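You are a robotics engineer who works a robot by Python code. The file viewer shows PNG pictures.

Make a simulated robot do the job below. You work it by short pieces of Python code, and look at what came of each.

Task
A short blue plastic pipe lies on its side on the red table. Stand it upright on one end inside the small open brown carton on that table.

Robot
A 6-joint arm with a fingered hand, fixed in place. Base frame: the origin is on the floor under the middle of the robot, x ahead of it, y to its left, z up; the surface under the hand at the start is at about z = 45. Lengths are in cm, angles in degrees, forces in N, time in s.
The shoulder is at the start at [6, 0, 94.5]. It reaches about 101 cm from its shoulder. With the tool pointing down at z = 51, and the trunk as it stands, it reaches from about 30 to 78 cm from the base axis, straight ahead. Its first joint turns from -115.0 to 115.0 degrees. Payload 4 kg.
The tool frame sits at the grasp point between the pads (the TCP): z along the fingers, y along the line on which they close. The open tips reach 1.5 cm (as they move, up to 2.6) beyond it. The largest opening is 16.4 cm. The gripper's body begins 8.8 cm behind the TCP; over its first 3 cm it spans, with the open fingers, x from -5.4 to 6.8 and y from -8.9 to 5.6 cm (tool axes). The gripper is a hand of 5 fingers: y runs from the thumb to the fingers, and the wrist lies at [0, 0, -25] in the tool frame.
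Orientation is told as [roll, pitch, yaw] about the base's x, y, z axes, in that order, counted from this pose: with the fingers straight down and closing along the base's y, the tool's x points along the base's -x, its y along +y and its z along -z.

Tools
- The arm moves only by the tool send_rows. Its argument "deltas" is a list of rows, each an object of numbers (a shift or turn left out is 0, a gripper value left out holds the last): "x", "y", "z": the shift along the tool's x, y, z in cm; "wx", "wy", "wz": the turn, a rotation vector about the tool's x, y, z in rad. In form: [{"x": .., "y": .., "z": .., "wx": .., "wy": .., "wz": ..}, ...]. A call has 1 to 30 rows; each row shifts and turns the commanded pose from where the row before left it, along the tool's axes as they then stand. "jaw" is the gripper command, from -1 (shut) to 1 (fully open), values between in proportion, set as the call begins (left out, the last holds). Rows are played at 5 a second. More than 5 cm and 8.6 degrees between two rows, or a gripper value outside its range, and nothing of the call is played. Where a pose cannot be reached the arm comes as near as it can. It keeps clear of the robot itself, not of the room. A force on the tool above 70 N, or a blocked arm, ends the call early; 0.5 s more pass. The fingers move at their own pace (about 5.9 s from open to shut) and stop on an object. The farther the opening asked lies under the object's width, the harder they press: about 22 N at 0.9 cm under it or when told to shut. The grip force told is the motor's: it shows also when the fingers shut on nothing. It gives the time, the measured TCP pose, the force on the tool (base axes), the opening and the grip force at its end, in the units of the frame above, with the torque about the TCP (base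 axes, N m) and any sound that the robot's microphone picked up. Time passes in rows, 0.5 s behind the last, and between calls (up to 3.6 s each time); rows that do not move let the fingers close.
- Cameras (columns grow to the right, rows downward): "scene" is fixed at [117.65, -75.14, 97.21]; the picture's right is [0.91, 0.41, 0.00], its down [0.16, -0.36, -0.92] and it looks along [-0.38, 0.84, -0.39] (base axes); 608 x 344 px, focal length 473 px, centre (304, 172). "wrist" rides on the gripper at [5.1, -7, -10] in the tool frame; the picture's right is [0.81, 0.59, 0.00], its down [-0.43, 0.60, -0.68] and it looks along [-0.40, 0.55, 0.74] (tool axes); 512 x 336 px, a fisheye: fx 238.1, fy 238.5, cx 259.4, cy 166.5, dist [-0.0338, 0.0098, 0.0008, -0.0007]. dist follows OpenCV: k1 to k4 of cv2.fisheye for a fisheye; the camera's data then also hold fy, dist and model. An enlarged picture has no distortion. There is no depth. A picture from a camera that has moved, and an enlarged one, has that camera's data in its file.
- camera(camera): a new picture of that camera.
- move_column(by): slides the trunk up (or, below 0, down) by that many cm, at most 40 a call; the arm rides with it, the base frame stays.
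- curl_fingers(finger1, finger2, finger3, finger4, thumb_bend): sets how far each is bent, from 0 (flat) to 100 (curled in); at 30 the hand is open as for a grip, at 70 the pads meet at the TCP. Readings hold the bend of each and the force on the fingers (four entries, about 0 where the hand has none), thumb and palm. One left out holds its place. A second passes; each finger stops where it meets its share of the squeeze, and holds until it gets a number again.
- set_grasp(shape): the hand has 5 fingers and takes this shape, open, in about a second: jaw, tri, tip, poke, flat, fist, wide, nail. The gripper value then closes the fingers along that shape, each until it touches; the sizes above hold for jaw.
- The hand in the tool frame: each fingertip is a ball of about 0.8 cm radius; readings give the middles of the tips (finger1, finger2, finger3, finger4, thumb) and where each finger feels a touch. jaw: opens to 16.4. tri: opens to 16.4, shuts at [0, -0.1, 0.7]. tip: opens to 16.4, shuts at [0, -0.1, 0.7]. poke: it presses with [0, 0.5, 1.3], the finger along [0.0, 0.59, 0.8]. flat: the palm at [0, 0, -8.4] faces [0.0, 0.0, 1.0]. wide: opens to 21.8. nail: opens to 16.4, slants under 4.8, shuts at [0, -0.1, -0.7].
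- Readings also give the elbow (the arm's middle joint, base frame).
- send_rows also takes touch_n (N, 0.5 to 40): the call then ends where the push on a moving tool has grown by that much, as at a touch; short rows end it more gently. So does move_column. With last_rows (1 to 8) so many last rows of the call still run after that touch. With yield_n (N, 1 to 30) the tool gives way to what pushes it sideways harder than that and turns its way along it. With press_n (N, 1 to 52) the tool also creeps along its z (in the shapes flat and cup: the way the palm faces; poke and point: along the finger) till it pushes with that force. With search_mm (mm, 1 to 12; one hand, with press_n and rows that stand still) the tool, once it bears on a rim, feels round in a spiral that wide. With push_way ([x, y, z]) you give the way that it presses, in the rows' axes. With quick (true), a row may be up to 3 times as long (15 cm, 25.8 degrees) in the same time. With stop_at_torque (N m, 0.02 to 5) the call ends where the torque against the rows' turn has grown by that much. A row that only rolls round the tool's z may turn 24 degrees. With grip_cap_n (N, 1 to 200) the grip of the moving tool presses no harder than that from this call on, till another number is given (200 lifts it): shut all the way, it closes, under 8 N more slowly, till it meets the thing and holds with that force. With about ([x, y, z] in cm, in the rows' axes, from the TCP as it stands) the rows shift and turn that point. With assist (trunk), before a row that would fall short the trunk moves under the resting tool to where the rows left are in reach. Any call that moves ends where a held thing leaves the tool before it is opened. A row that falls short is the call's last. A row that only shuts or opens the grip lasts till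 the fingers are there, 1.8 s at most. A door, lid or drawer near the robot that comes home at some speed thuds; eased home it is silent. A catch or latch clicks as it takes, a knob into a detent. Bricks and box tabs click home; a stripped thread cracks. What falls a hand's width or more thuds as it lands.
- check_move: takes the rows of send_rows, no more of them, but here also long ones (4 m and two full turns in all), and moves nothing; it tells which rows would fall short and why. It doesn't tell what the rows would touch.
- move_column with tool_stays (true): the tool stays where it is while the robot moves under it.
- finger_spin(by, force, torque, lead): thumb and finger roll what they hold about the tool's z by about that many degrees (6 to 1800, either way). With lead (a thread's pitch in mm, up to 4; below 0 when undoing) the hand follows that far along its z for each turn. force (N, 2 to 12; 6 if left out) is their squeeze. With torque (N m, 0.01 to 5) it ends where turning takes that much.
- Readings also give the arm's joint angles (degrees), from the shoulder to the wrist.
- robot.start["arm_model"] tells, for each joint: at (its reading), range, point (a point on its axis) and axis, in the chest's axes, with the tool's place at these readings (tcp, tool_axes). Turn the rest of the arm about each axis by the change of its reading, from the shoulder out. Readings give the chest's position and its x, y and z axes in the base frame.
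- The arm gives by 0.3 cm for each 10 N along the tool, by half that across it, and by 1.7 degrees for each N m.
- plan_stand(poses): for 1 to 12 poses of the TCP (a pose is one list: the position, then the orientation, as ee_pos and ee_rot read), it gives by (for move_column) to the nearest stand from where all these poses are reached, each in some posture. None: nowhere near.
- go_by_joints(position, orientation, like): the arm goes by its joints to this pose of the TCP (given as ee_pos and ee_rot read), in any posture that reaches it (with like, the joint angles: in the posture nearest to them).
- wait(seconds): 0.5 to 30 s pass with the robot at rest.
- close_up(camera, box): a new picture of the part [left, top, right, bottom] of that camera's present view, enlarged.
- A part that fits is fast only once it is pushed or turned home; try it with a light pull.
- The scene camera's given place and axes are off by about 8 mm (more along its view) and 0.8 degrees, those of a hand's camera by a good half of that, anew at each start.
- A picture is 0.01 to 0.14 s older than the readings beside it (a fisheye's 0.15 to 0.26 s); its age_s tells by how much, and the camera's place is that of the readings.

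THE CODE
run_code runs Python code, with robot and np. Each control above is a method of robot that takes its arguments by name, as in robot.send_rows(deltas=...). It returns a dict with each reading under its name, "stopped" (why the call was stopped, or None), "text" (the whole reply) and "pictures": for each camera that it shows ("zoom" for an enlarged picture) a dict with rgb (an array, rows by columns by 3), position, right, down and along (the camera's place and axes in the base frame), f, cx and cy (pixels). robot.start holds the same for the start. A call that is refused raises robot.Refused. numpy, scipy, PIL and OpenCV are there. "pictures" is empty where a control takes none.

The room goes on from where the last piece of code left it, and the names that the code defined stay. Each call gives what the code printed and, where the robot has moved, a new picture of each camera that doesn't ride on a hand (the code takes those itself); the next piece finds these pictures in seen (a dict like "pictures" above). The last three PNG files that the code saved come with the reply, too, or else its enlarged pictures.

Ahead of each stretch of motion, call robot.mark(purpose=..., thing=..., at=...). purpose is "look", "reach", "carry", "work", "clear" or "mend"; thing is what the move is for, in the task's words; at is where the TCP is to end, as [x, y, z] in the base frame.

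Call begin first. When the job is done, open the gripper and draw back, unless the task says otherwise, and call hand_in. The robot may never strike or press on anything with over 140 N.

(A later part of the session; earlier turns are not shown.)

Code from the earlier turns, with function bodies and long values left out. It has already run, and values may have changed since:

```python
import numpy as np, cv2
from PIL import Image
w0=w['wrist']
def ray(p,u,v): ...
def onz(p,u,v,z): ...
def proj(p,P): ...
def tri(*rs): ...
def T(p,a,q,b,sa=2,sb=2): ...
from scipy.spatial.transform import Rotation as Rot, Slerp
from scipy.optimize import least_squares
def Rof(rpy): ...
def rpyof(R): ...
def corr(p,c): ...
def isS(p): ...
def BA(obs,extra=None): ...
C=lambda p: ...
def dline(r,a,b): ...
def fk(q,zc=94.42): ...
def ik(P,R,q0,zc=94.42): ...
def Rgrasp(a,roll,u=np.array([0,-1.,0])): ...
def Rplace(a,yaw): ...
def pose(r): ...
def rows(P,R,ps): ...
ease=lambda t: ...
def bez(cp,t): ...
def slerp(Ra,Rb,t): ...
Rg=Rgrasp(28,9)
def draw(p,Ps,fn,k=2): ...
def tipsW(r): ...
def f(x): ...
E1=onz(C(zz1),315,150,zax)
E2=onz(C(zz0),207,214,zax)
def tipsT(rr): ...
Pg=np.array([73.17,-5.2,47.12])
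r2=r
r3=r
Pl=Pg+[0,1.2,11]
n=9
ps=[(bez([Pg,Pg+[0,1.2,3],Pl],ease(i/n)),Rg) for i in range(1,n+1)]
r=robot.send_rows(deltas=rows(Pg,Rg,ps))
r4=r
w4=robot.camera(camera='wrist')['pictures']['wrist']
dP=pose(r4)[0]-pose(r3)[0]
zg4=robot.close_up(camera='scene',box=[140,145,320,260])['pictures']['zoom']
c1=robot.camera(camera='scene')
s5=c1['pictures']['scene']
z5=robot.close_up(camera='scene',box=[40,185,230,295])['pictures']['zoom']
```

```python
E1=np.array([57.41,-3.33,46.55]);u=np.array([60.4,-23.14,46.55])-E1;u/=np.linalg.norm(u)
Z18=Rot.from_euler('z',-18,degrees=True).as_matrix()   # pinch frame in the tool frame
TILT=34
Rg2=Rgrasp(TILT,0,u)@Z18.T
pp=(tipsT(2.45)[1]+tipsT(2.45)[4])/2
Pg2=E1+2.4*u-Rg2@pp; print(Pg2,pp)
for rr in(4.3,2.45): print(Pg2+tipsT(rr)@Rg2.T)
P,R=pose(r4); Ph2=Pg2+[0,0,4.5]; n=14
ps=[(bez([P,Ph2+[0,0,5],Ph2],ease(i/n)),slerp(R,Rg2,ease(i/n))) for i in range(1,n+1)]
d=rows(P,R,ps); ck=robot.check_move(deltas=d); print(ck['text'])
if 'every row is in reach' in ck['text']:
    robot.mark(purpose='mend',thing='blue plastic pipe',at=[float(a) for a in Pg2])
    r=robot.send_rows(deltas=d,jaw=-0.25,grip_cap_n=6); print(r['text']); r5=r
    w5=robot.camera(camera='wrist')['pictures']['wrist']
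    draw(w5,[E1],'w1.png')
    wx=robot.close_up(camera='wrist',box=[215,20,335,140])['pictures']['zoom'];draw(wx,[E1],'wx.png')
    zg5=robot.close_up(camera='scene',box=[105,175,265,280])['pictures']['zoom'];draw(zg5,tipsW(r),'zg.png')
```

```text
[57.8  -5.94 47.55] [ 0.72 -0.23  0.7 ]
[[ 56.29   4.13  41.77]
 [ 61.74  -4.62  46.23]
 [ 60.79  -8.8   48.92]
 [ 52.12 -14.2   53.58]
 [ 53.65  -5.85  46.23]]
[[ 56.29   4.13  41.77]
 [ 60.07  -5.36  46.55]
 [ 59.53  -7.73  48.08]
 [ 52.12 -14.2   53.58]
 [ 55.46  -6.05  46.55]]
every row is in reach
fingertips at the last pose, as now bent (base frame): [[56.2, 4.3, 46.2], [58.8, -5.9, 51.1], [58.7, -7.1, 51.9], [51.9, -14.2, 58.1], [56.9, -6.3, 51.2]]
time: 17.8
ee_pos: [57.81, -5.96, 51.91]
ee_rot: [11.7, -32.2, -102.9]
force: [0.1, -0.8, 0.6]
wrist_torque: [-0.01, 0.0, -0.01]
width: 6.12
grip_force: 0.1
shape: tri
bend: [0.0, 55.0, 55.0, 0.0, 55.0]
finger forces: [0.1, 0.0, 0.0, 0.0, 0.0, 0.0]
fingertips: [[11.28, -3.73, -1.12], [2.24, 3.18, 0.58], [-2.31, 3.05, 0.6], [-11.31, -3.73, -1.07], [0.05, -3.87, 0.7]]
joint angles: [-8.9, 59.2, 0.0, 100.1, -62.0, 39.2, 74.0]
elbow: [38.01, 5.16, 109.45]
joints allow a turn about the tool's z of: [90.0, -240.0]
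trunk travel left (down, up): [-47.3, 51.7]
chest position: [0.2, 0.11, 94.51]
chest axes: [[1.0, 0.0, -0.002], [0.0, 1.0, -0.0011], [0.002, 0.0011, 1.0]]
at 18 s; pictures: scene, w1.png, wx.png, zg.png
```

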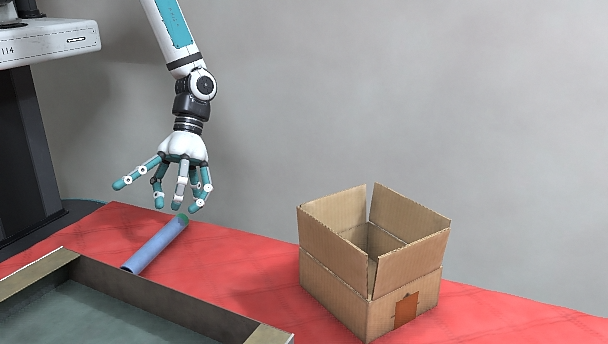

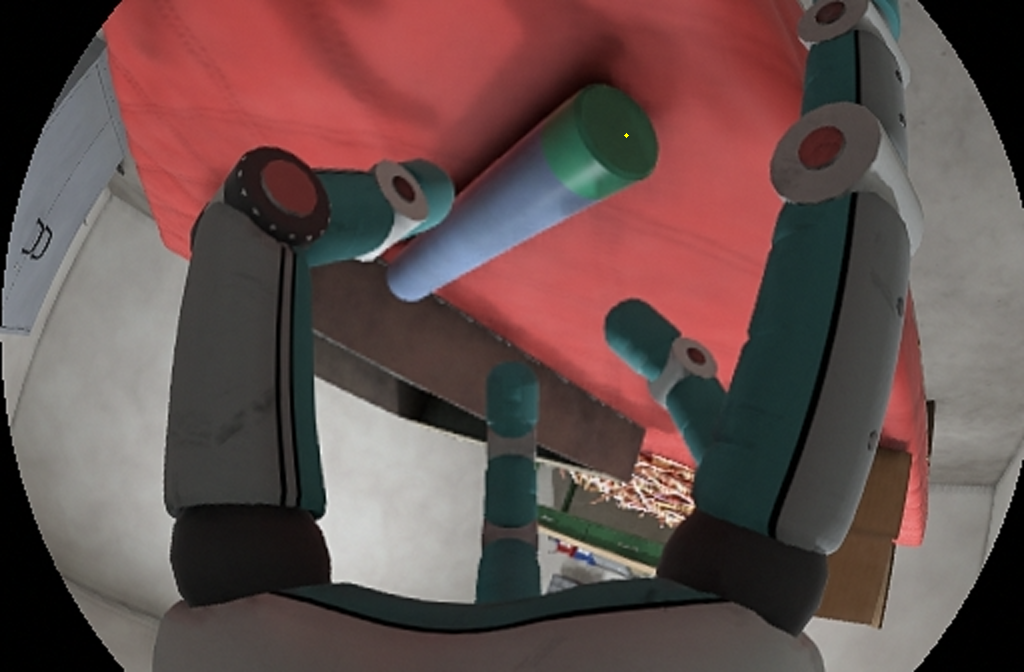

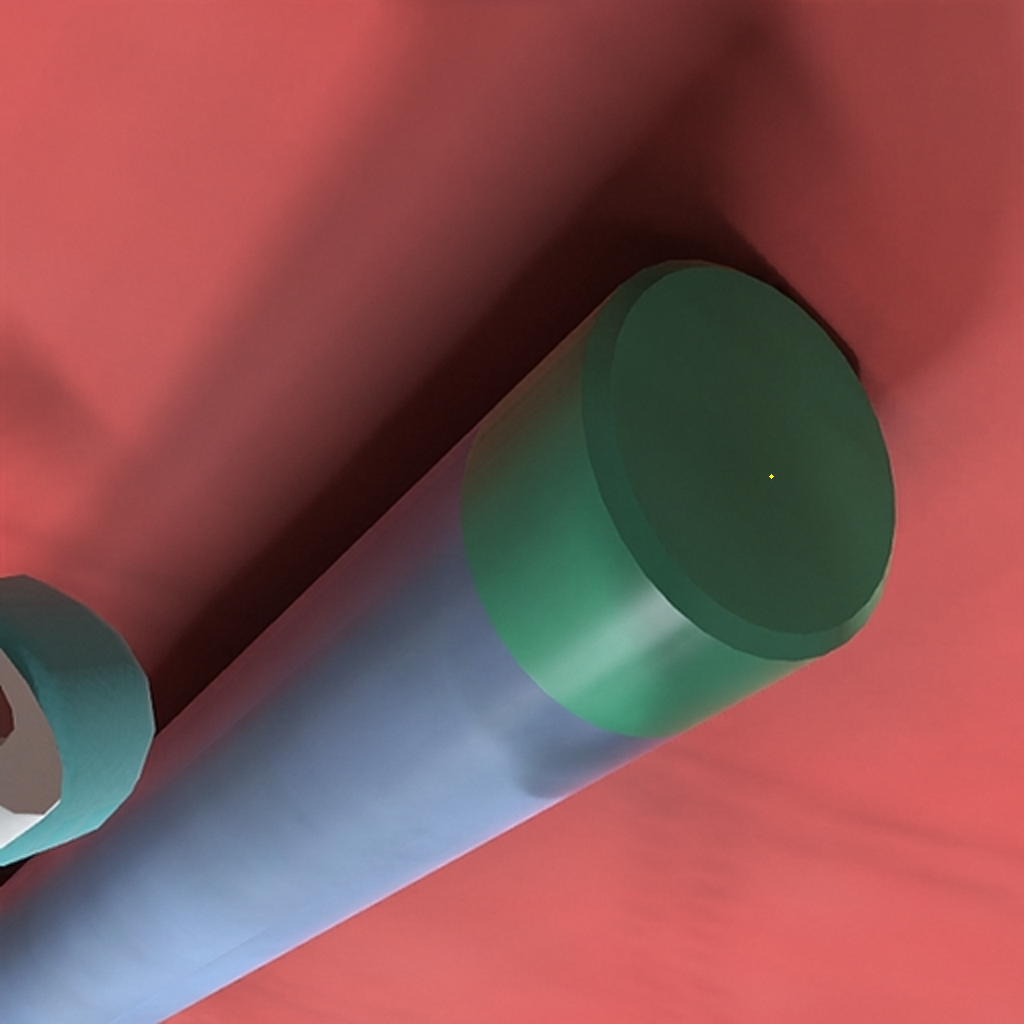

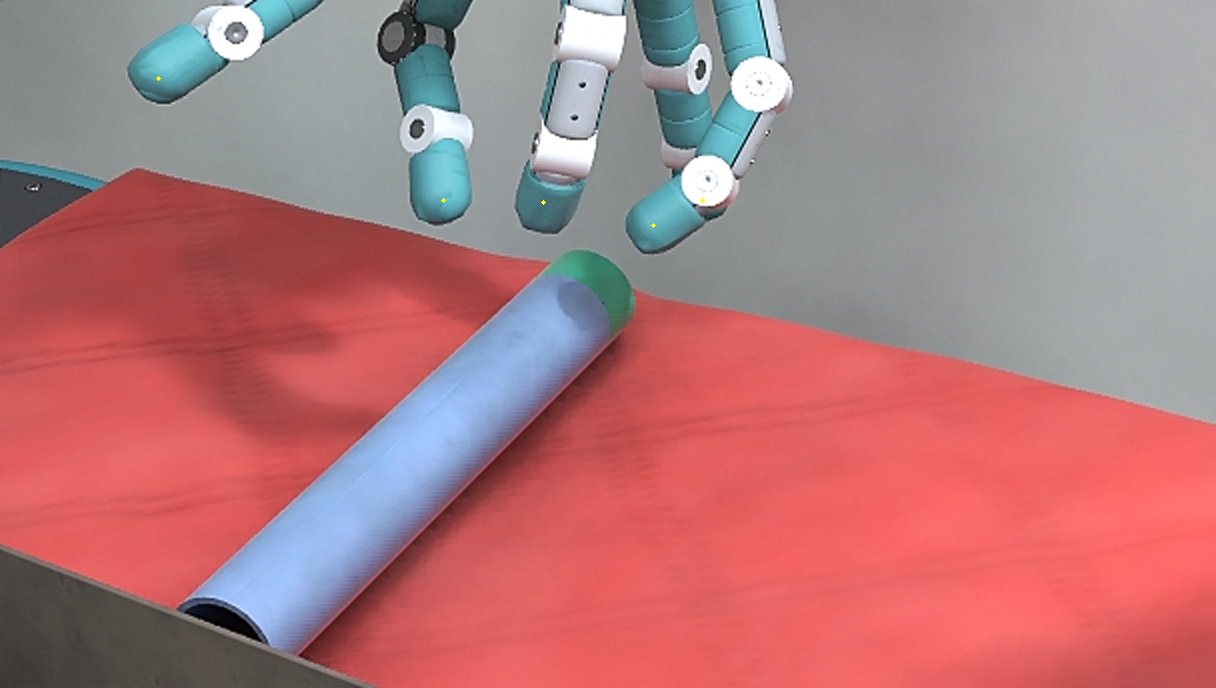

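```python
sil=[(zq0,722,0),(zq0,320,378),(zq0,1210,0),(zq0,664,549),(zq1,0,643),(zq1,494,183),(zq1,425,687),(zq1,680,428),(wx,160,732),(wx,610,297),(wx,160,1023),(wx,820,657)]
def f(x):
    a=np.array([x[0],-3.3,x[1]]);b=np.array([x[2],-23.2,x[1]])
    return [abs(dline(ray(C(p),u_/2,v/2),a,b))-1.6 for p,u_,v in sil]
so=least_squares(f,[57.4,46.6,60.4]);print(so.x,so.fun)
print(onz(C(wx),375,225,so.x[1]),onz(C(wx),375,225,46.55))
E1=np.array([so.x[0],-3.3,46.55]);u=np.array([so.x[2],-23.2,46.55])-E1;u/=np.linalg.norm(u)
Rg3=Rgrasp(TILT,0,u)@Z18.T
pp=np.array([0.72,-0.23,0.65]); Pg3=E1+2.5*u-Rg3@pp; print(Pg3,u)
if np.linalg.norm(Pg3-Pg2)<0.7:
    n=9; ps=[(Ph2+(Pg3-Ph2)*ease(i/n),slerp(Rg2,Rg3,ease(i/n))) for i in range(1,n+1)]
    robot.mark(purpose='mend',thing='blue plastic pipe',at=[float(a) for a in Pg3])
    r=robot.send_rows(deltas=rows(Ph2,Rg2,ps),touch_n=3); print(r['text']); r6=r; print(np.array(tipsW(r)))
    w6=robot.camera(camera='wrist')['pictures']['wrist'];draw(w6,[E1],'w1.png')
    zg6=robot.close_up(camera='scene',box=[105,175,265,280])['pictures']['zoom'];draw(zg6,tipsW(r),'zg.png')
```

```text
[57.19 46.47 60.08] [ 0.01 -0.04 -0.01  0.02 -0.01  0.03  0.01 -0.03  0.02 -0.05 -0.05  0.01]
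[57.18 -3.38 46.47] [57.13 -3.32 46.55]
[57.58 -6.03 47.51] [ 0.14 -0.99  0.  ]
time: 20.3
ee_pos: [57.51, -6.0, 47.33]
ee_rot: [11.6, -32.2, -102.8]
force: [0.2, 0.3, 0.6]
wrist_torque: [-0.01, -0.01, 0.02]
width: 6.12
grip_force: 0.0
shape: tri
bend: [0.0, 55.0, 55.0, 0.0, 55.0]
finger forces: [0.1, 0.0, 0.1, 0.0, 0.1, 0.0]
fingertips: [[11.28, -3.73, -1.12], [2.24, 3.18, 0.58], [-2.31, 3.05, 0.6], [-11.31, -3.73, -1.07], [0.05, -3.87, 0.7]]
joint angles: [-8.9, 65.7, 0.0, 96.2, -65.0, 38.1, 77.8]
elbow: [39.34, 5.04, 105.73]
joints allow a turn about the tool's z of: [90.0, -250.0]
trunk travel left (down, up): [-47.3, 51.7]
chest position: [0.21, 0.11, 94.51]
chest axes: [[1.0, 0.0, -0.002], [0.0, 1.0, -0.0011], [0.002, 0.0011, 1.0]]
[[ 55.88   4.35  41.61]
 [ 61.09  -4.83  46.2 ]
 [ 60.11  -8.58  48.58]
 [ 51.65 -14.32  53.61]
 [ 53.79  -5.91  46.06]]
at 20 s; pictures: scene, w1.png, zg.png
```

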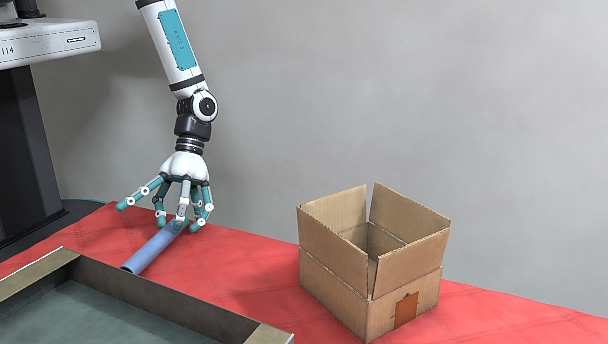

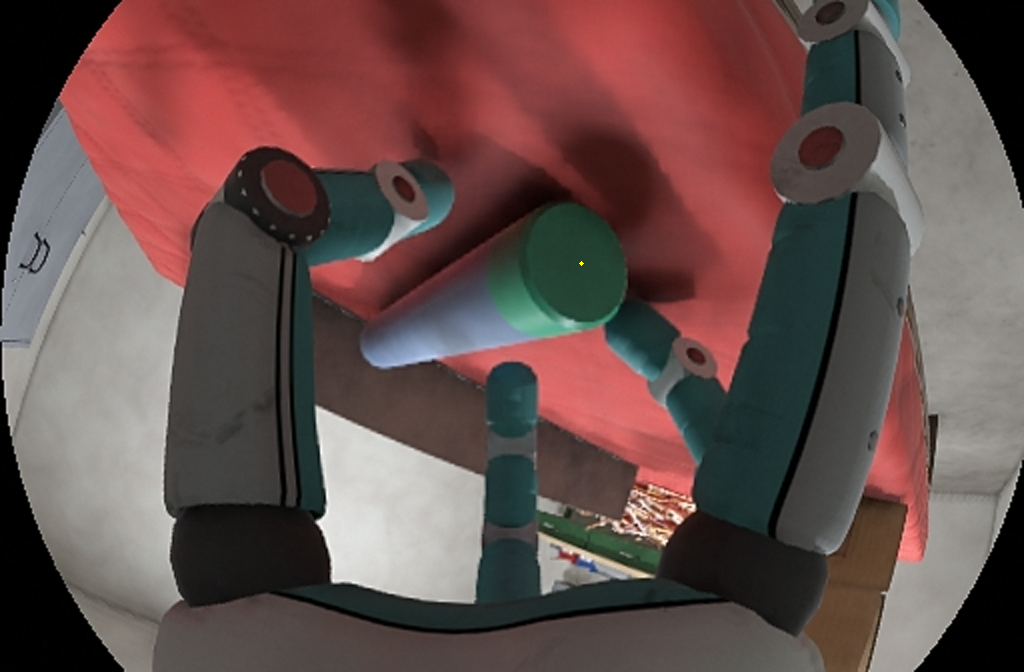

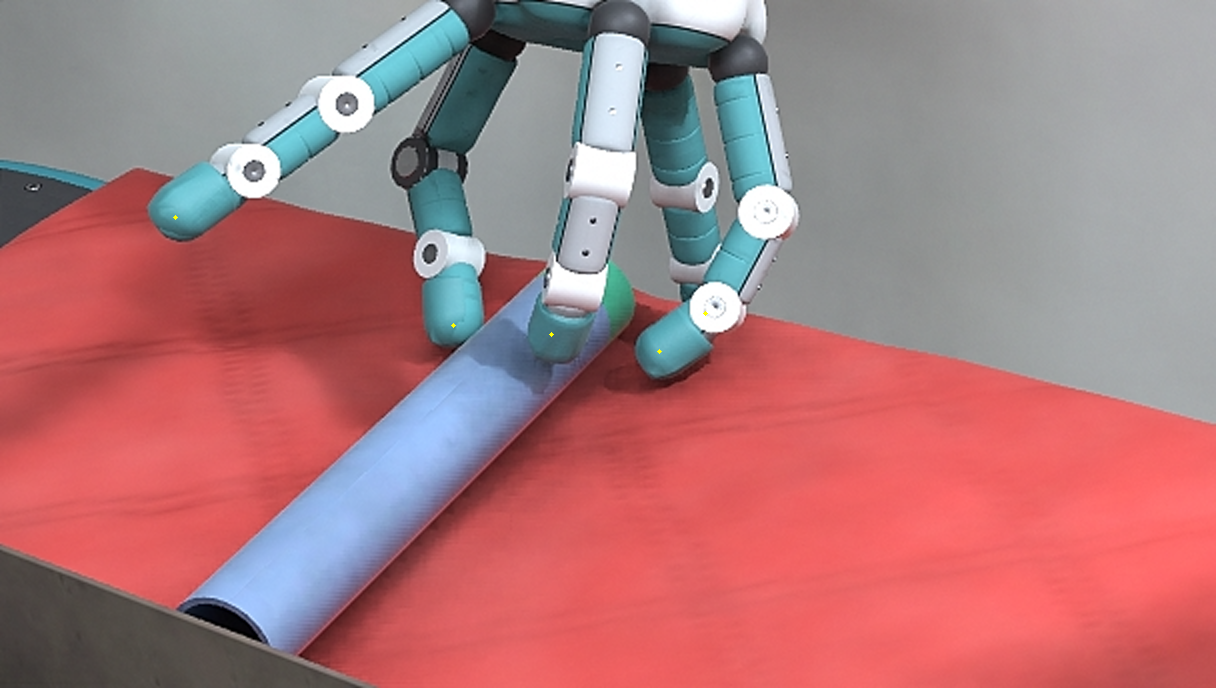

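```python
r=robot.curl_fingers(finger2=70,thumb_bend=70,finger4=55); print(r['text']); r7=r; print(np.array(tipsW(r)))
def touchW(rr):
    P,R=pose(rr); return np.array([P+R@np.array(t) for t in rr.get('touch',[]) if isinstance(t,(list,tuple))])
print(touchW(r))
w7=robot.camera(camera='wrist')['pictures']['wrist'];draw(w7,[E1],'w1.png')
zg7=robot.close_up(camera='scene',box=[105,175,265,280])['pictures']['zoom'];draw(zg7,tipsW(r),'zg.png')
```

```text
time: 21.6
ee_pos: [57.5, -6.01, 47.33]
ee_rot: [11.6, -32.2, -102.8]
force: [-0.3, 0.4, 0.4]
mean force: [0.11, 0.0, 0.04]
wrist_torque: [0.02, 0.04, 0.0]
width: 9.95
grip_force: 0.0
shape: fingers
bend: [0.0, 58.0, 55.0, 21.0, 61.0]
finger forces: [0.0, 0.0, 0.0, 0.0, 0.0, 0.0]
fingertips: [[11.28, -3.73, -1.12], [2.01, 2.7, 0.7], [-2.31, 3.05, 0.6], [-9.46, -3.06, 0.31], [0.04, -2.89, 0.82]]
joint angles: [-8.9, 65.7, 0.0, 96.2, -65.0, 38.0, 77.8]
elbow: [39.34, 5.04, 105.73]
trunk travel left (down, up): [-47.3, 51.7]
chest position: [0.2, 0.11, 94.51]
chest axes: [[1.0, 0.0, -0.002], [0.0, 1.0, -0.0011], [0.002, 0.0011, 1.0]]
[[ 55.87   4.34  41.61]
 [ 60.58  -5.04  46.14]
 [ 60.1   -8.59  48.58]
 [ 52.76 -13.64  51.59]
 [ 54.74  -6.11  46.14]]
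[]
at 22 s; pictures: scene, w1.png, zg.png
```

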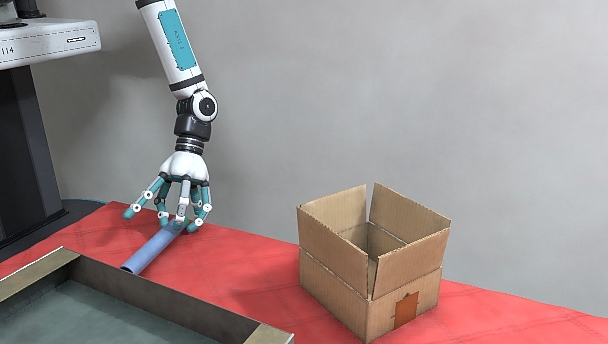

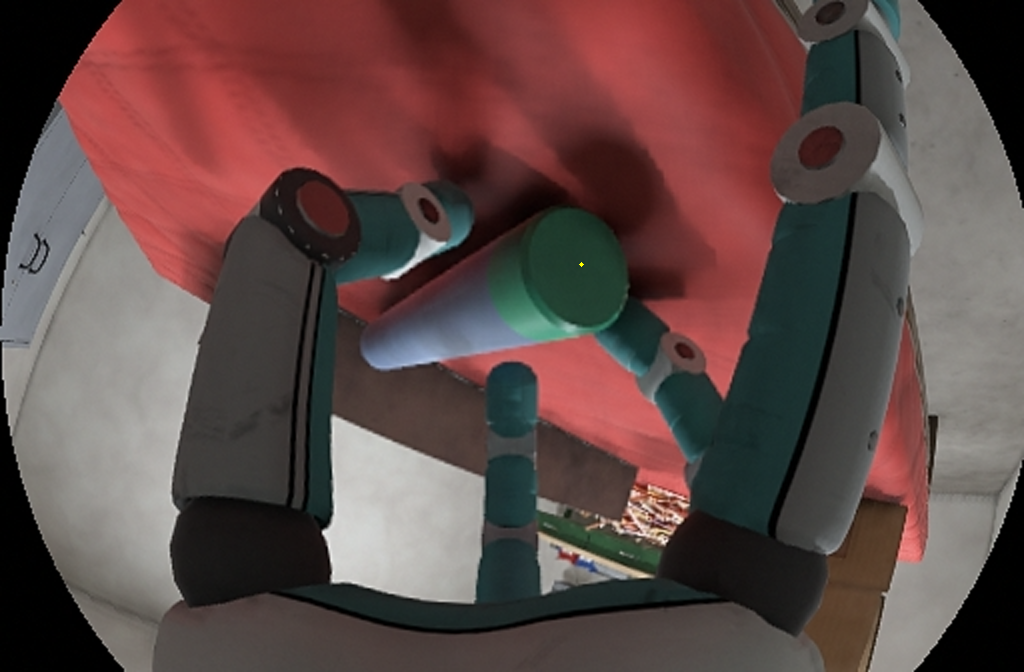

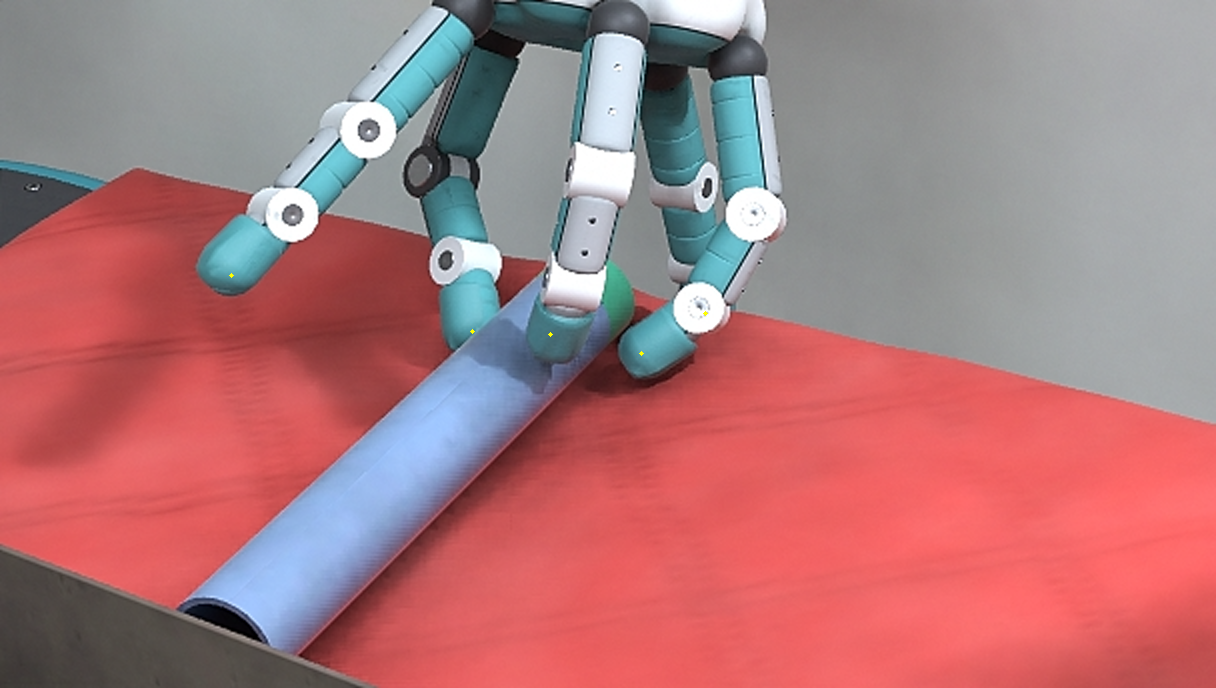

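```python
r=robot.wait(seconds=1.0); print(r['text']); r7=r; print(np.array(tipsW(r)));print(touchW(r))
w7=robot.camera(camera='wrist')['pictures']['wrist'];draw(w7,[E1],'w1.png')
zg7=robot.close_up(camera='scene',box=[105,175,265,280])['pictures']['zoom'];draw(zg7,tipsW(r),'zg.png')
```

```text
time: 22.6
ee_pos: [57.49, -6.01, 47.33]
ee_rot: [11.6, -32.2, -102.8]
force: [-0.4, 1.2, -0.8]
mean force: [-0.08, 0.21, -0.11]
wrist_torque: [0.0, -0.01, 0.01]
width: 10.04
grip_force: 0.0
shape: fingers
bend: [0.0, 60.0, 55.0, 32.0, 66.0]
finger forces: [0.0, 0.4, 0.1, 0.1, 0.3, 0.1]
fingertips: [[11.28, -3.73, -1.12], [1.69, 2.28, 0.64], [-2.31, 3.05, 0.6], [-8.06, -2.65, 0.96], [0.0, -1.97, 0.75]]
touch: [-, [1.43, 1.62, 0.63], -, -, [0.15, -1.29, 0.78]]
joint angles: [-8.9, 65.7, 0.0, 96.2, -65.0, 38.0, 77.8]
elbow: [39.34, 5.04, 105.73]
trunk travel left (down, up): [-47.3, 51.7]
chest position: [0.21, 0.11, 94.51]
chest axes: [[1.0, 0.0, -0.002], [0.0, 1.0, -0.0011], [0.002, 0.0011, 1.0]]
[[ 55.86   4.34  41.61]
 [ 60.09  -5.23  46.29]
 [ 60.09  -8.59  48.58]
 [ 53.46 -12.89  50.38]
 [ 55.62  -6.2   46.37]]
[[59.39 -5.36 46.32]
 [56.32 -6.17 46.38]]
at 23 s; pictures: scene, w1.png, zg.png
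```

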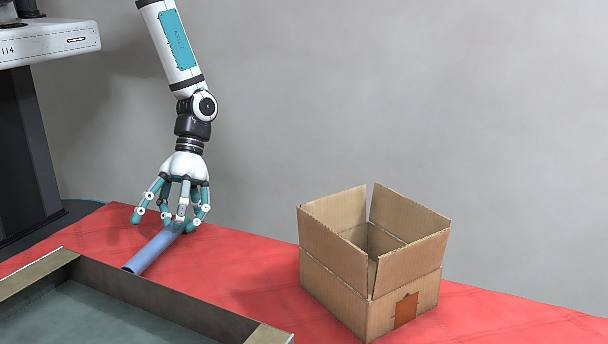

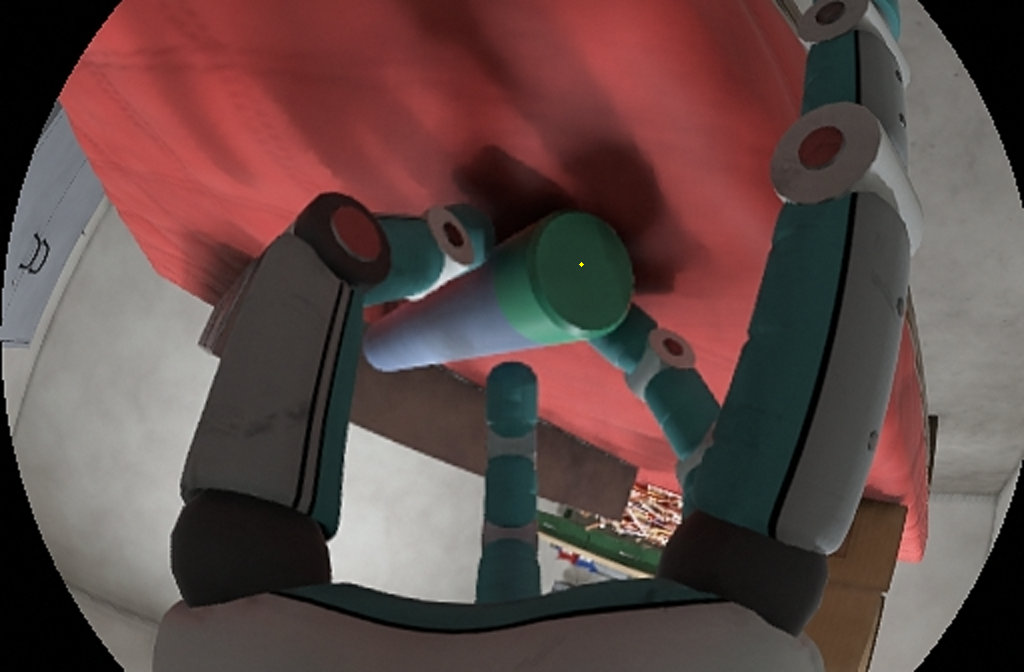

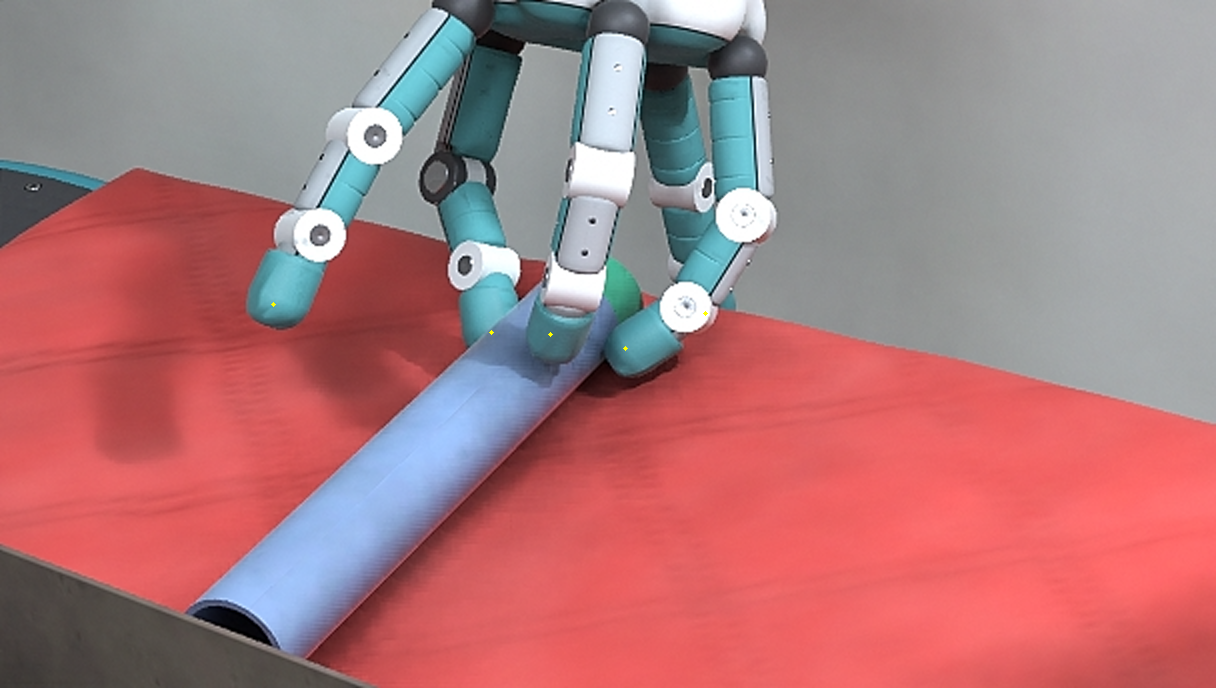

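```python
r=robot.wait(seconds=1.0); print(r['text']); r7=r; print(np.array(tipsW(r)));print(touchW(r))
w7=robot.camera(camera='wrist')['pictures']['wrist'];draw(w7,[E1],'w1.png')
zg7=robot.close_up(camera='scene',box=[105,175,265,280])['pictures']['zoom'];draw(zg7,tipsW(r),'zg.png')
```

```text
time: 23.7
ee_pos: [57.49, -6.0, 47.33]
ee_rot: [11.6, -32.2, -102.8]
force: [-0.4, -0.2, 0.3]
mean force: [-0.11, 0.12, 0.25]
wrist_torque: [-0.02, 0.0, -0.01]
width: 10.11
grip_force: 2.1
shape: fingers
bend: [0.0, 59.0, 55.0, 39.0, 68.0]
finger forces: [0.1, 1.8, 0.1, 0.1, 2.0, 0.0]
fingertips: [[11.28, -3.73, -1.12], [1.64, 2.53, 0.75], [-2.31, 3.05, 0.6], [-6.69, -2.17, 1.37], [0.0, -1.77, 0.77]]
touch: [-, [1.44, 1.92, 0.69], -, -, [0.09, -0.92, 0.8]]
joint angles: [-8.9, 65.7, 0.0, 96.2, -65.0, 38.1, 77.8]
elbow: [39.34, 5.04, 105.73]
trunk travel left (down, up): [-47.3, 51.7]
chest position: [0.2, 0.11, 94.51]
chest axes: [[1.0, 0.0, -0.0019], [0.0, 1.0, -0.0011], [0.0019, 0.0011, 1.0]]
[[ 55.86   4.35  41.61]
 [ 60.33  -5.35  46.26]
 [ 60.09  -8.58  48.58]
 [ 54.22 -12.03  49.39]
 [ 55.82  -6.23  46.39]]
[[59.7  -5.41 46.32]
 [56.67 -6.27 46.46]]
at 24 s; pictures: scene, w1.png, zg.png
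```

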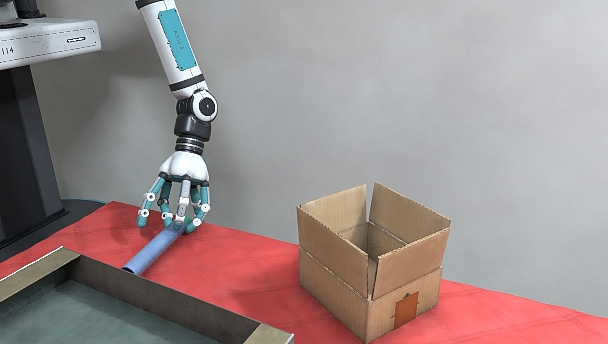

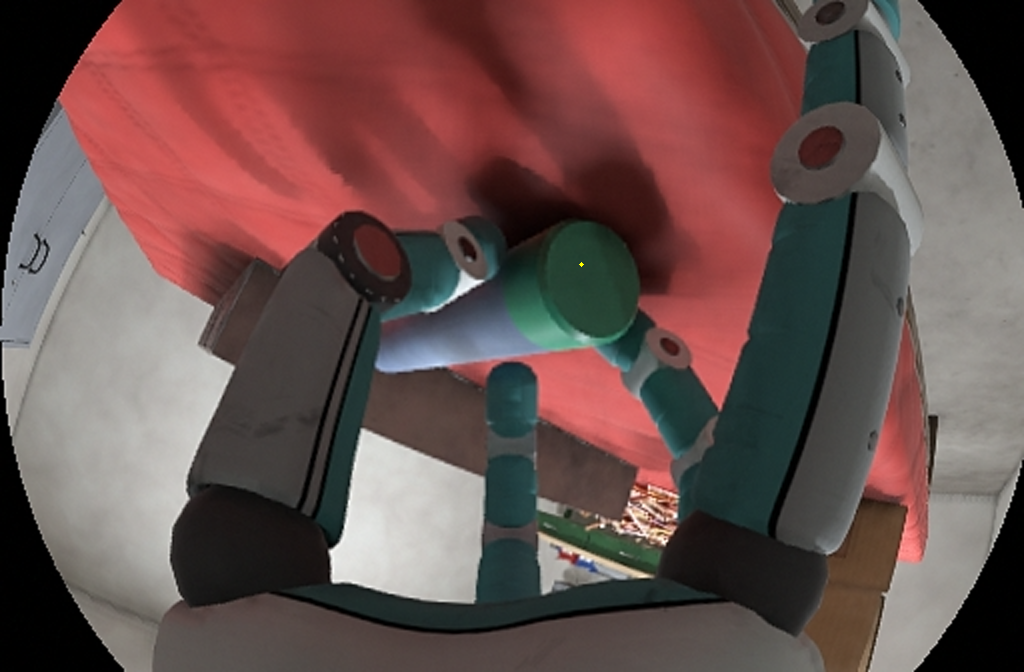

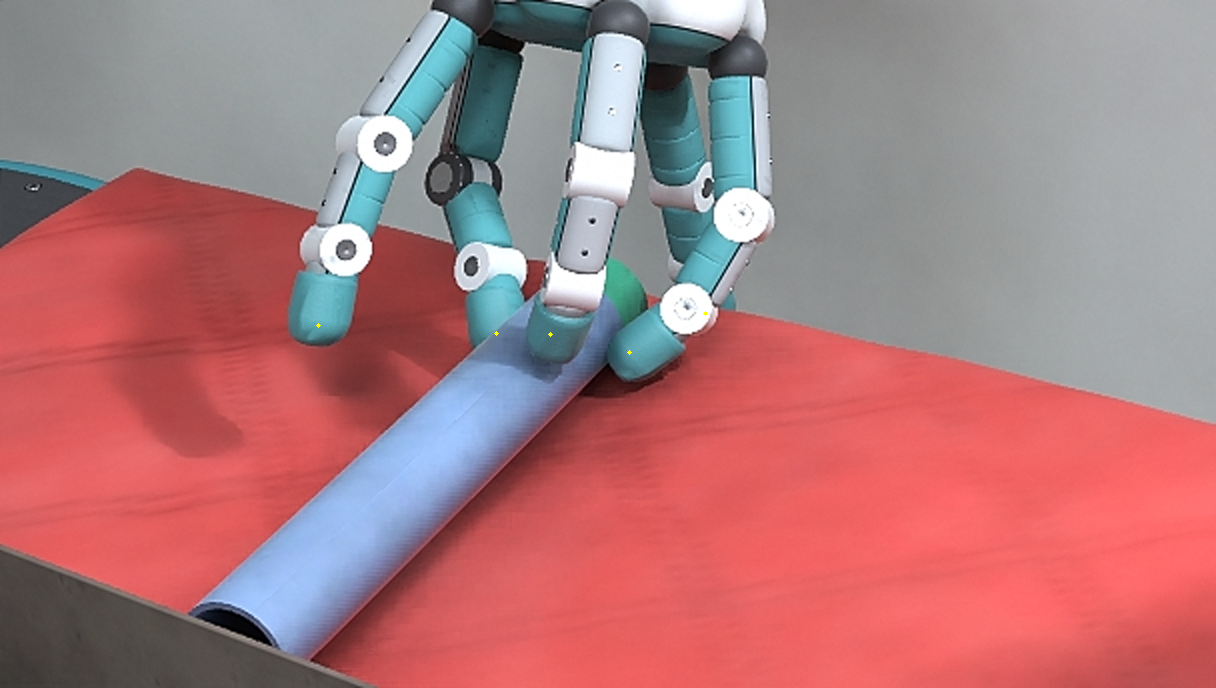

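```python
def brief(r): print(r['time'],r['ee_pos'],r['ee_rot'],'F',r.get('mean force',r['force']),'T',r['wrist_torque'],'\n bend',r['bend'],'ff',r['finger forces'],'\n tips',r['fingertips'],'\n touch',r.get('touch'),'\n q',r['joint angles'],r['stopped'],[l for l in r['text'].split('\n') if 'sound' in l or 'heard' in l])
r=robot.send_rows(deltas=[{}],grip_cap_n=20); brief(r)
r=robot.curl_fingers(finger2=68); brief(r); r8=r; print(np.array(tipsW(r)));print(touchW(r))
w8=robot.camera(camera='wrist')['pictures']['wrist'];draw(w8,[E1],'w1.png')
zg8=robot.close_up(camera='scene',box=[105,175,265,280])['pictures']['zoom'];draw(zg8,tipsW(r),'zg.png')
```

```text
24.3 [57.48, -6.0, 47.35] [11.6, -32.2, -102.8] F [-0.21, -0.06, 0.15] T [-0.06, 0.01, -0.01] 
 bend [0.0, 57.0, 55.0, 42.0, 70.0] ff [0.1, 4.9, 1.8, 0.1, 6.5, 0.1] 
 tips [[11.28, -3.73, -1.12], [1.73, 2.88, 1.04], [-2.34, 3.24, 0.63], [-5.86, -1.92, 1.51], [0.01, -1.12, 0.88]] 
 touch [None, [1.62, 2.36, 0.77], [-2.56, 2.91, 1.46], None, [0.11, -0.57, 0.83]] 
 q [-8.9, 65.7, 0.0, 96.3, -65.0, 38.1, 77.8] None []
25.6 [57.62, -5.96, 47.59] [11.9, -32.0, -102.9] F [0.06, 0.25, 2.93] T [0.05, -0.1, 0.01] 
 bend [0.0, 55.0, 55.0, 51.0, 70.0] ff [0.1, 8.4, 0.4, 0.0, 4.4, 0.0] 
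 tips [[11.28, -3.73, -1.12], [1.87, 3.08, 1.16], [-2.36, 3.16, 0.63], [-4.32, -1.36, 0.94], [-0.03, -0.87, 0.72]] 
 touch [None, [1.93, 2.69, 1.53], None, None, [0.24, -0.27, 0.82]] 
 q [-8.9, 65.6, 0.0, 96.4, -65.3, 38.0, 78.2] None []
[[56.01  4.4  41.89]
 [61.09 -5.4  46.18]
 [60.32 -8.61 48.87]
 [55.55 -9.9  48.86]
 [56.82 -6.28 46.86]]
[[60.75 -5.51 45.77]
 [57.47 -6.18 46.74]]
at 26 s; pictures: scene, w1.png, zg.png
```

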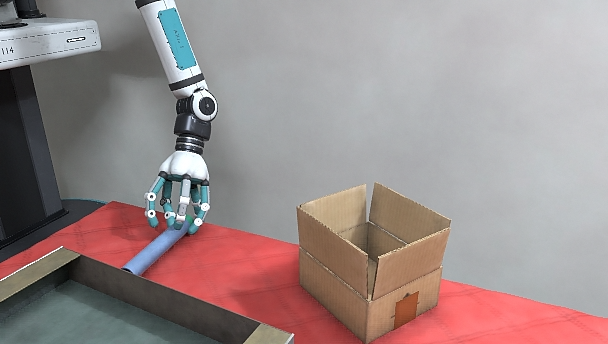

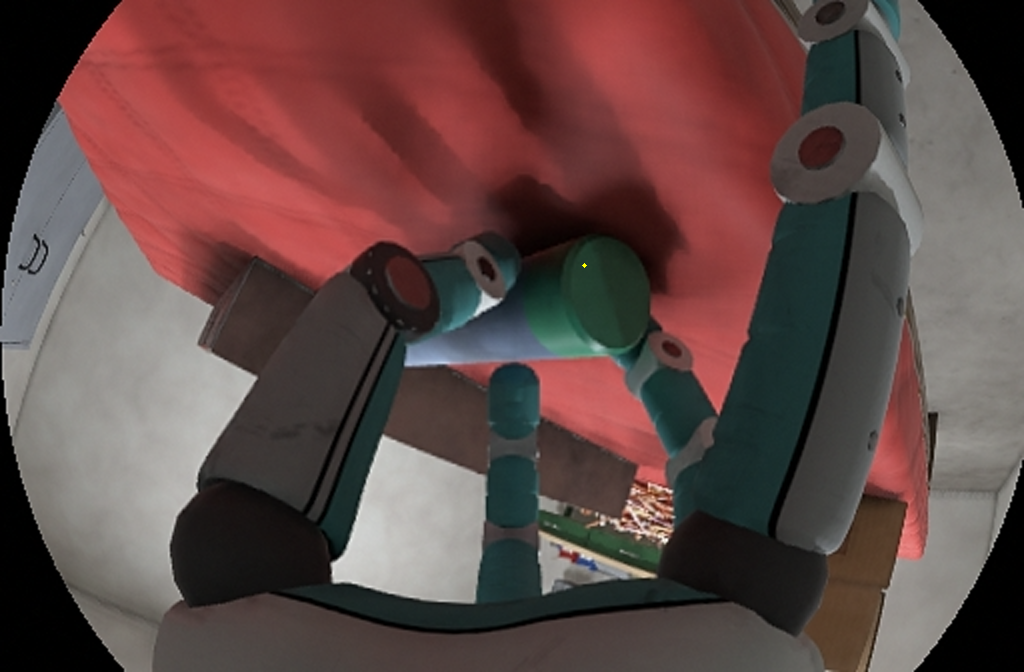

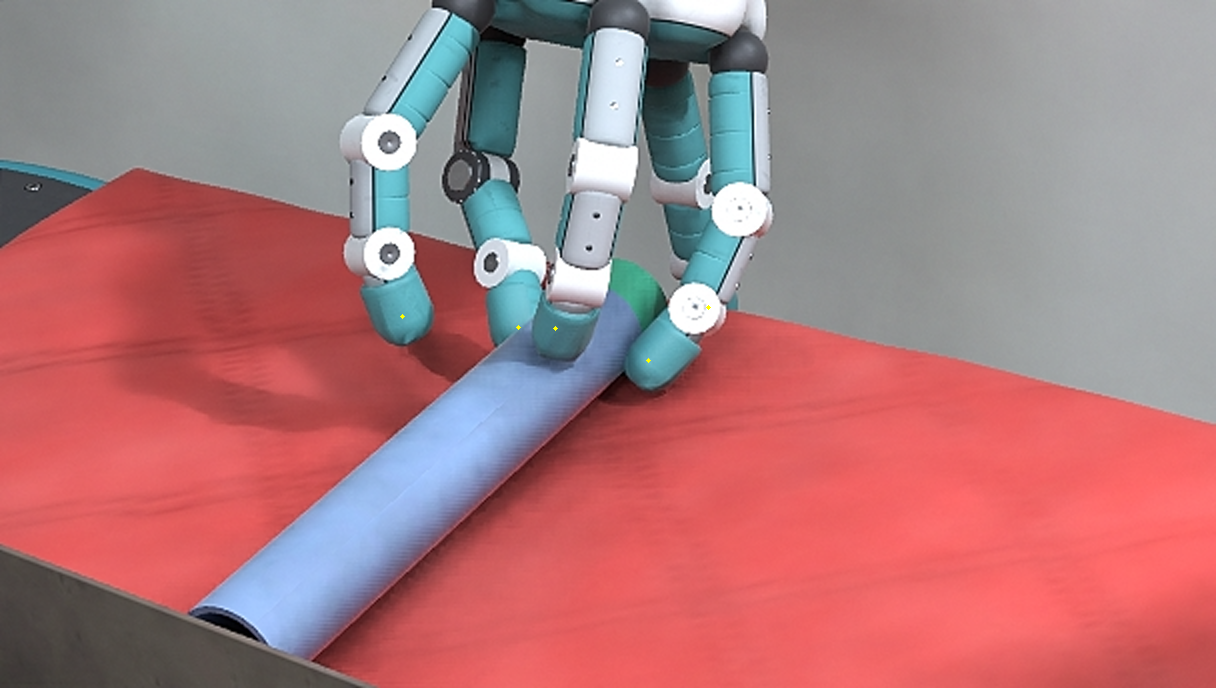

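```python
r=robot.curl_fingers(finger2=70,thumb_bend=64); brief(r); r8=r; print(np.array(tipsW(r)));print(touchW(r))
w8=robot.camera(camera='wrist')['pictures']['wrist'];draw(w8,[E1],'w1.png')
zg8=robot.close_up(camera='scene',box=[105,175,265,280])['pictures']['zoom'];draw(zg8,tipsW(r),'zg.png')
```

```text
27.0 [57.57, -6.12, 47.27] [11.6, -32.1, -102.8] F [-0.19, -0.02, 0.77] T [-0.03, 0.02, 0.01] 
 bend [0.0, 62.0, 55.0, 55.0, 65.0] ff [0.1, 6.1, 0.1, 0.0, 6.3, 0.0] 
 tips [[11.28, -3.73, -1.12], [1.36, 1.83, 0.85], [-2.3, 3.2, 0.68], [-3.65, -1.13, 0.71], [0.04, -2.27, 0.93]] 
 touch [None, [1.21, 1.34, 0.76], None, None, [0.08, -1.68, 0.77]] 
 q [-8.9, 65.7, 0.0, 96.2, -65.0, 38.1, 77.8] None []
[[55.95  4.24 41.57]
 [59.69 -5.67 46.15]
 [60.33 -8.76 48.47]
 [55.84 -9.4  48.43]
 [55.43 -6.34 46.09]]
[[59.17 -5.69 46.22]
 [56.   -6.29 46.3 ]]
at 27 s; pictures: scene, w1.png, zg.png
```

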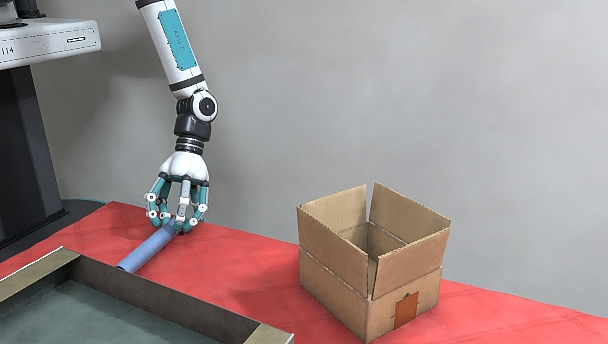

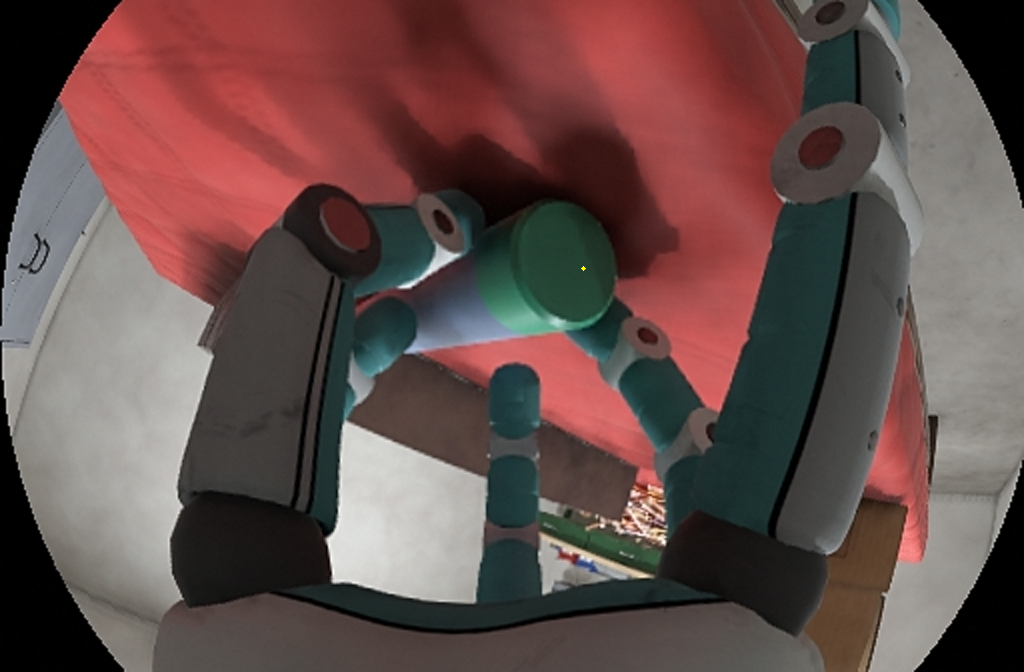

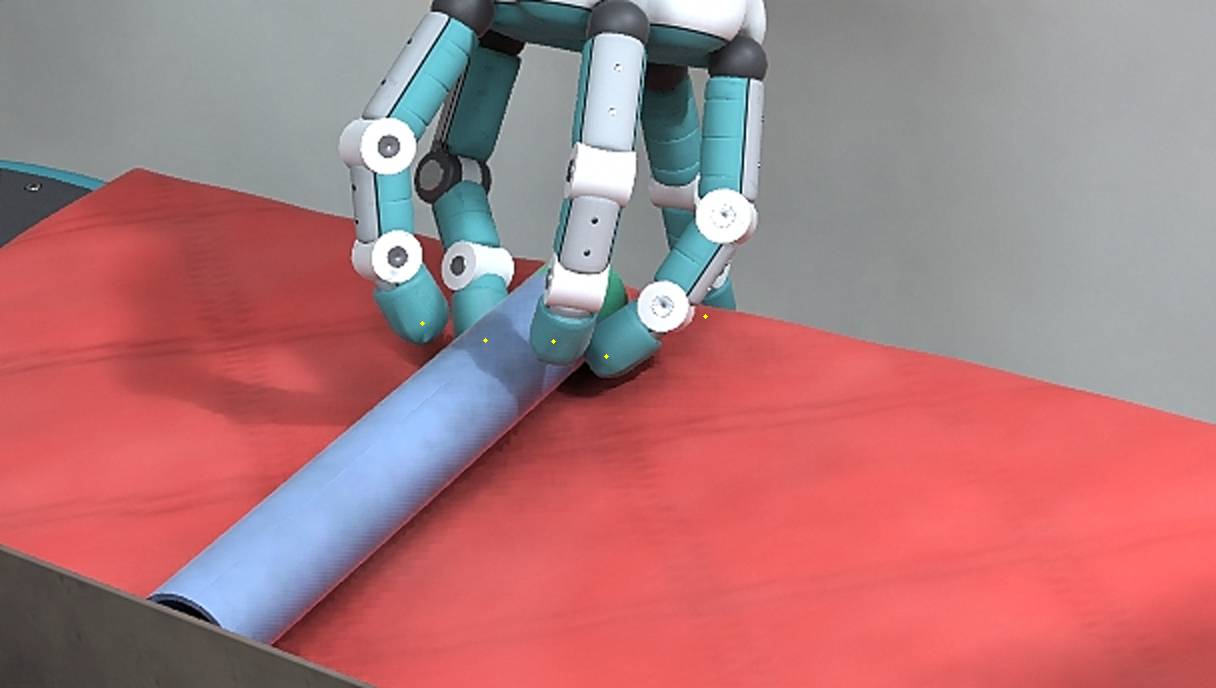

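```python
from scipy.ndimage import map_coordinates, gaussian_filter
def blue(p):
    im=gaussian_filter(p['rgb'].astype(float),(0.7,0.7,0)); R_,G,B=im[...,0],im[...,1],im[...,2]
    return im,((B>G*1.08+2)&(B>R_*1.08))
def edgepts(p,a,b,rng=1.0):
    q=C(p); im,m=blue(p); out=[]; ax=(b-a)/np.linalg.norm(b-a); H,W=m.shape
    for t in np.linspace(0.12,0.97,60):
        c=a+(b-a)*t; v=c-q['position']; v-=ax*(v@ax); D=np.linalg.norm(v); v/=D; n=np.cross(ax,v)
        for sg in(1,-1):
            ss=np.linspace(1.6-rng,1.6+rng,121); uv=proj(q,c-v*1.6**2/D+sg*ss[:,None]*n)
            if uv.min()<1 or uv[:,0].max()>W-2 or uv[:,1].max()>H-2: continue
            mm=map_coordinates(m.astype(float),uv[:,::-1].T,order=1)>0.5
            if not mm[:5].all() or mm[-1]: continue
            k=np.argmin(mm); col=np.stack([map_coordinates(im[...,j],uv[:,::-1].T,order=1) for j in range(3)],1)
            g=np.linalg.norm(gaussian_filter(np.gradient(col,axis=0),(1.5,0)),axis=1); lo=max(0,k-6); k2=lo+np.argmax(g[lo:k+14])
            out.append((p,uv[k2,0],uv[k2,1]))
    return out
def fitpipe(pics,a,b,rngs=(1.0,0.6),prior=0.02):
    for rng in rngs:
        E=sum([edgepts(p,a,b,rng) for p in pics],[]); rs=[ray(C(p),u_,v) for p,u_,v in E]
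        O=np.array([o for o,_ in rs]);Dd=np.array([d_ for _,d_ in rs])
        ax=(b-a)/np.linalg.norm(b-a); e1=np.cross(ax,[.6,.5,.62]);e1/=np.linalg.norm(e1);e2=np.cross(ax,e1)
        def ab(x): return a+x[0]*e1+x[1]*e2,b+x[2]*e1+x[3]*e2
        def f(x):
            A,B=ab(x); n=np.cross(Dd,B-A); return np.concatenate([np.abs(((A-O)*n).sum(1))/np.linalg.norm(n,axis=1)-1.6,prior*x])
        so=least_squares(f,np.zeros(4),loss='soft_l1',f_scale=0.1);so=least_squares(f,so.x,loss='cauchy',f_scale=0.05); a,b=ab(so.x)
    res=np.abs(so.fun[:-4]); print('inliers',[(int(sum(res[i]<0.08 for i in range(len(E)) if E[i][0] is p)),sum(e[0] is p for e in E)) for p in pics])
    return a,b,E
def drawfit(p,a,b,E,fn,k=2):
    im=cv2.resize(p['rgb'],None,fx=k,fy=k,interpolation=cv2.INTER_CUBIC)
    for q,u_,v in E:
        if q is p: cv2.circle(im,(int(u_*k+.5),int(v*k+.5)),1,(255,255,0),-1)
    ax=(b-a)/np.linalg.norm(b-a); e1=np.cross(ax,[.6,.5,.62]);e1/=np.linalg.norm(e1);e2=np.cross(ax,e1)
    for c in(a,b):
        for t in np.linspace(0,6.28,40):
            uv=proj(C(p),c+1.6*(np.cos(t)*e1+np.sin(t)*e2))*k; cv2.circle(im,(int(uv[0]+.5),int(uv[1]+.5)),1,(255,255,255),-1)
    Image.fromarray(im).save(fn)
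def capc(p):
    hsv=cv2.cvtColor(p['rgb'],cv2.COLOR_RGB2HSV); m=((hsv[...,0]>58)&(hsv[...,0]<82)&(hsv[...,1]>50)).astype(np.uint8)
    m=cv2.morphologyEx(m,cv2.MORPH_OPEN,np.ones((5,5),np.uint8)); c=max(cv2.findContours(m,0,1)[0],key=cv2.contourArea); h=cv2.convexHull(c); M=cv2.moments(h)
    return round(M['m10']/M['m00'],1),round(M['m01']/M['m00'],1),round(M['m00']**.5,1),cv2.boundingRect(h)
WB=[165,65,335,215]
wa=robot.close_up(camera='wrist',box=WB)['pictures']['zoom']
a,b,E=fitpipe([zg8,wa],np.array([57.3,-3.5,46.55]),np.array([59.3,-23.6,46.55]));print(a,b,(b-a)/np.linalg.norm(b-a),capc(wa),wa['f'])
drawfit(zg8,a,b,E,'zg.png');drawfit(wa,a,b,E,'wx.png')
```

```text
inliers [(59, 110), (26, 28)]
[56.96 -3.53 46.5 ] [ 58.85 -23.64  46.38] [ 0.09 -1.   -0.01] (327.1, 255.6, 162.5, (231, 162, 188, 181)) 632.3
at 27 s; pictures: zg.png, wx.png
```

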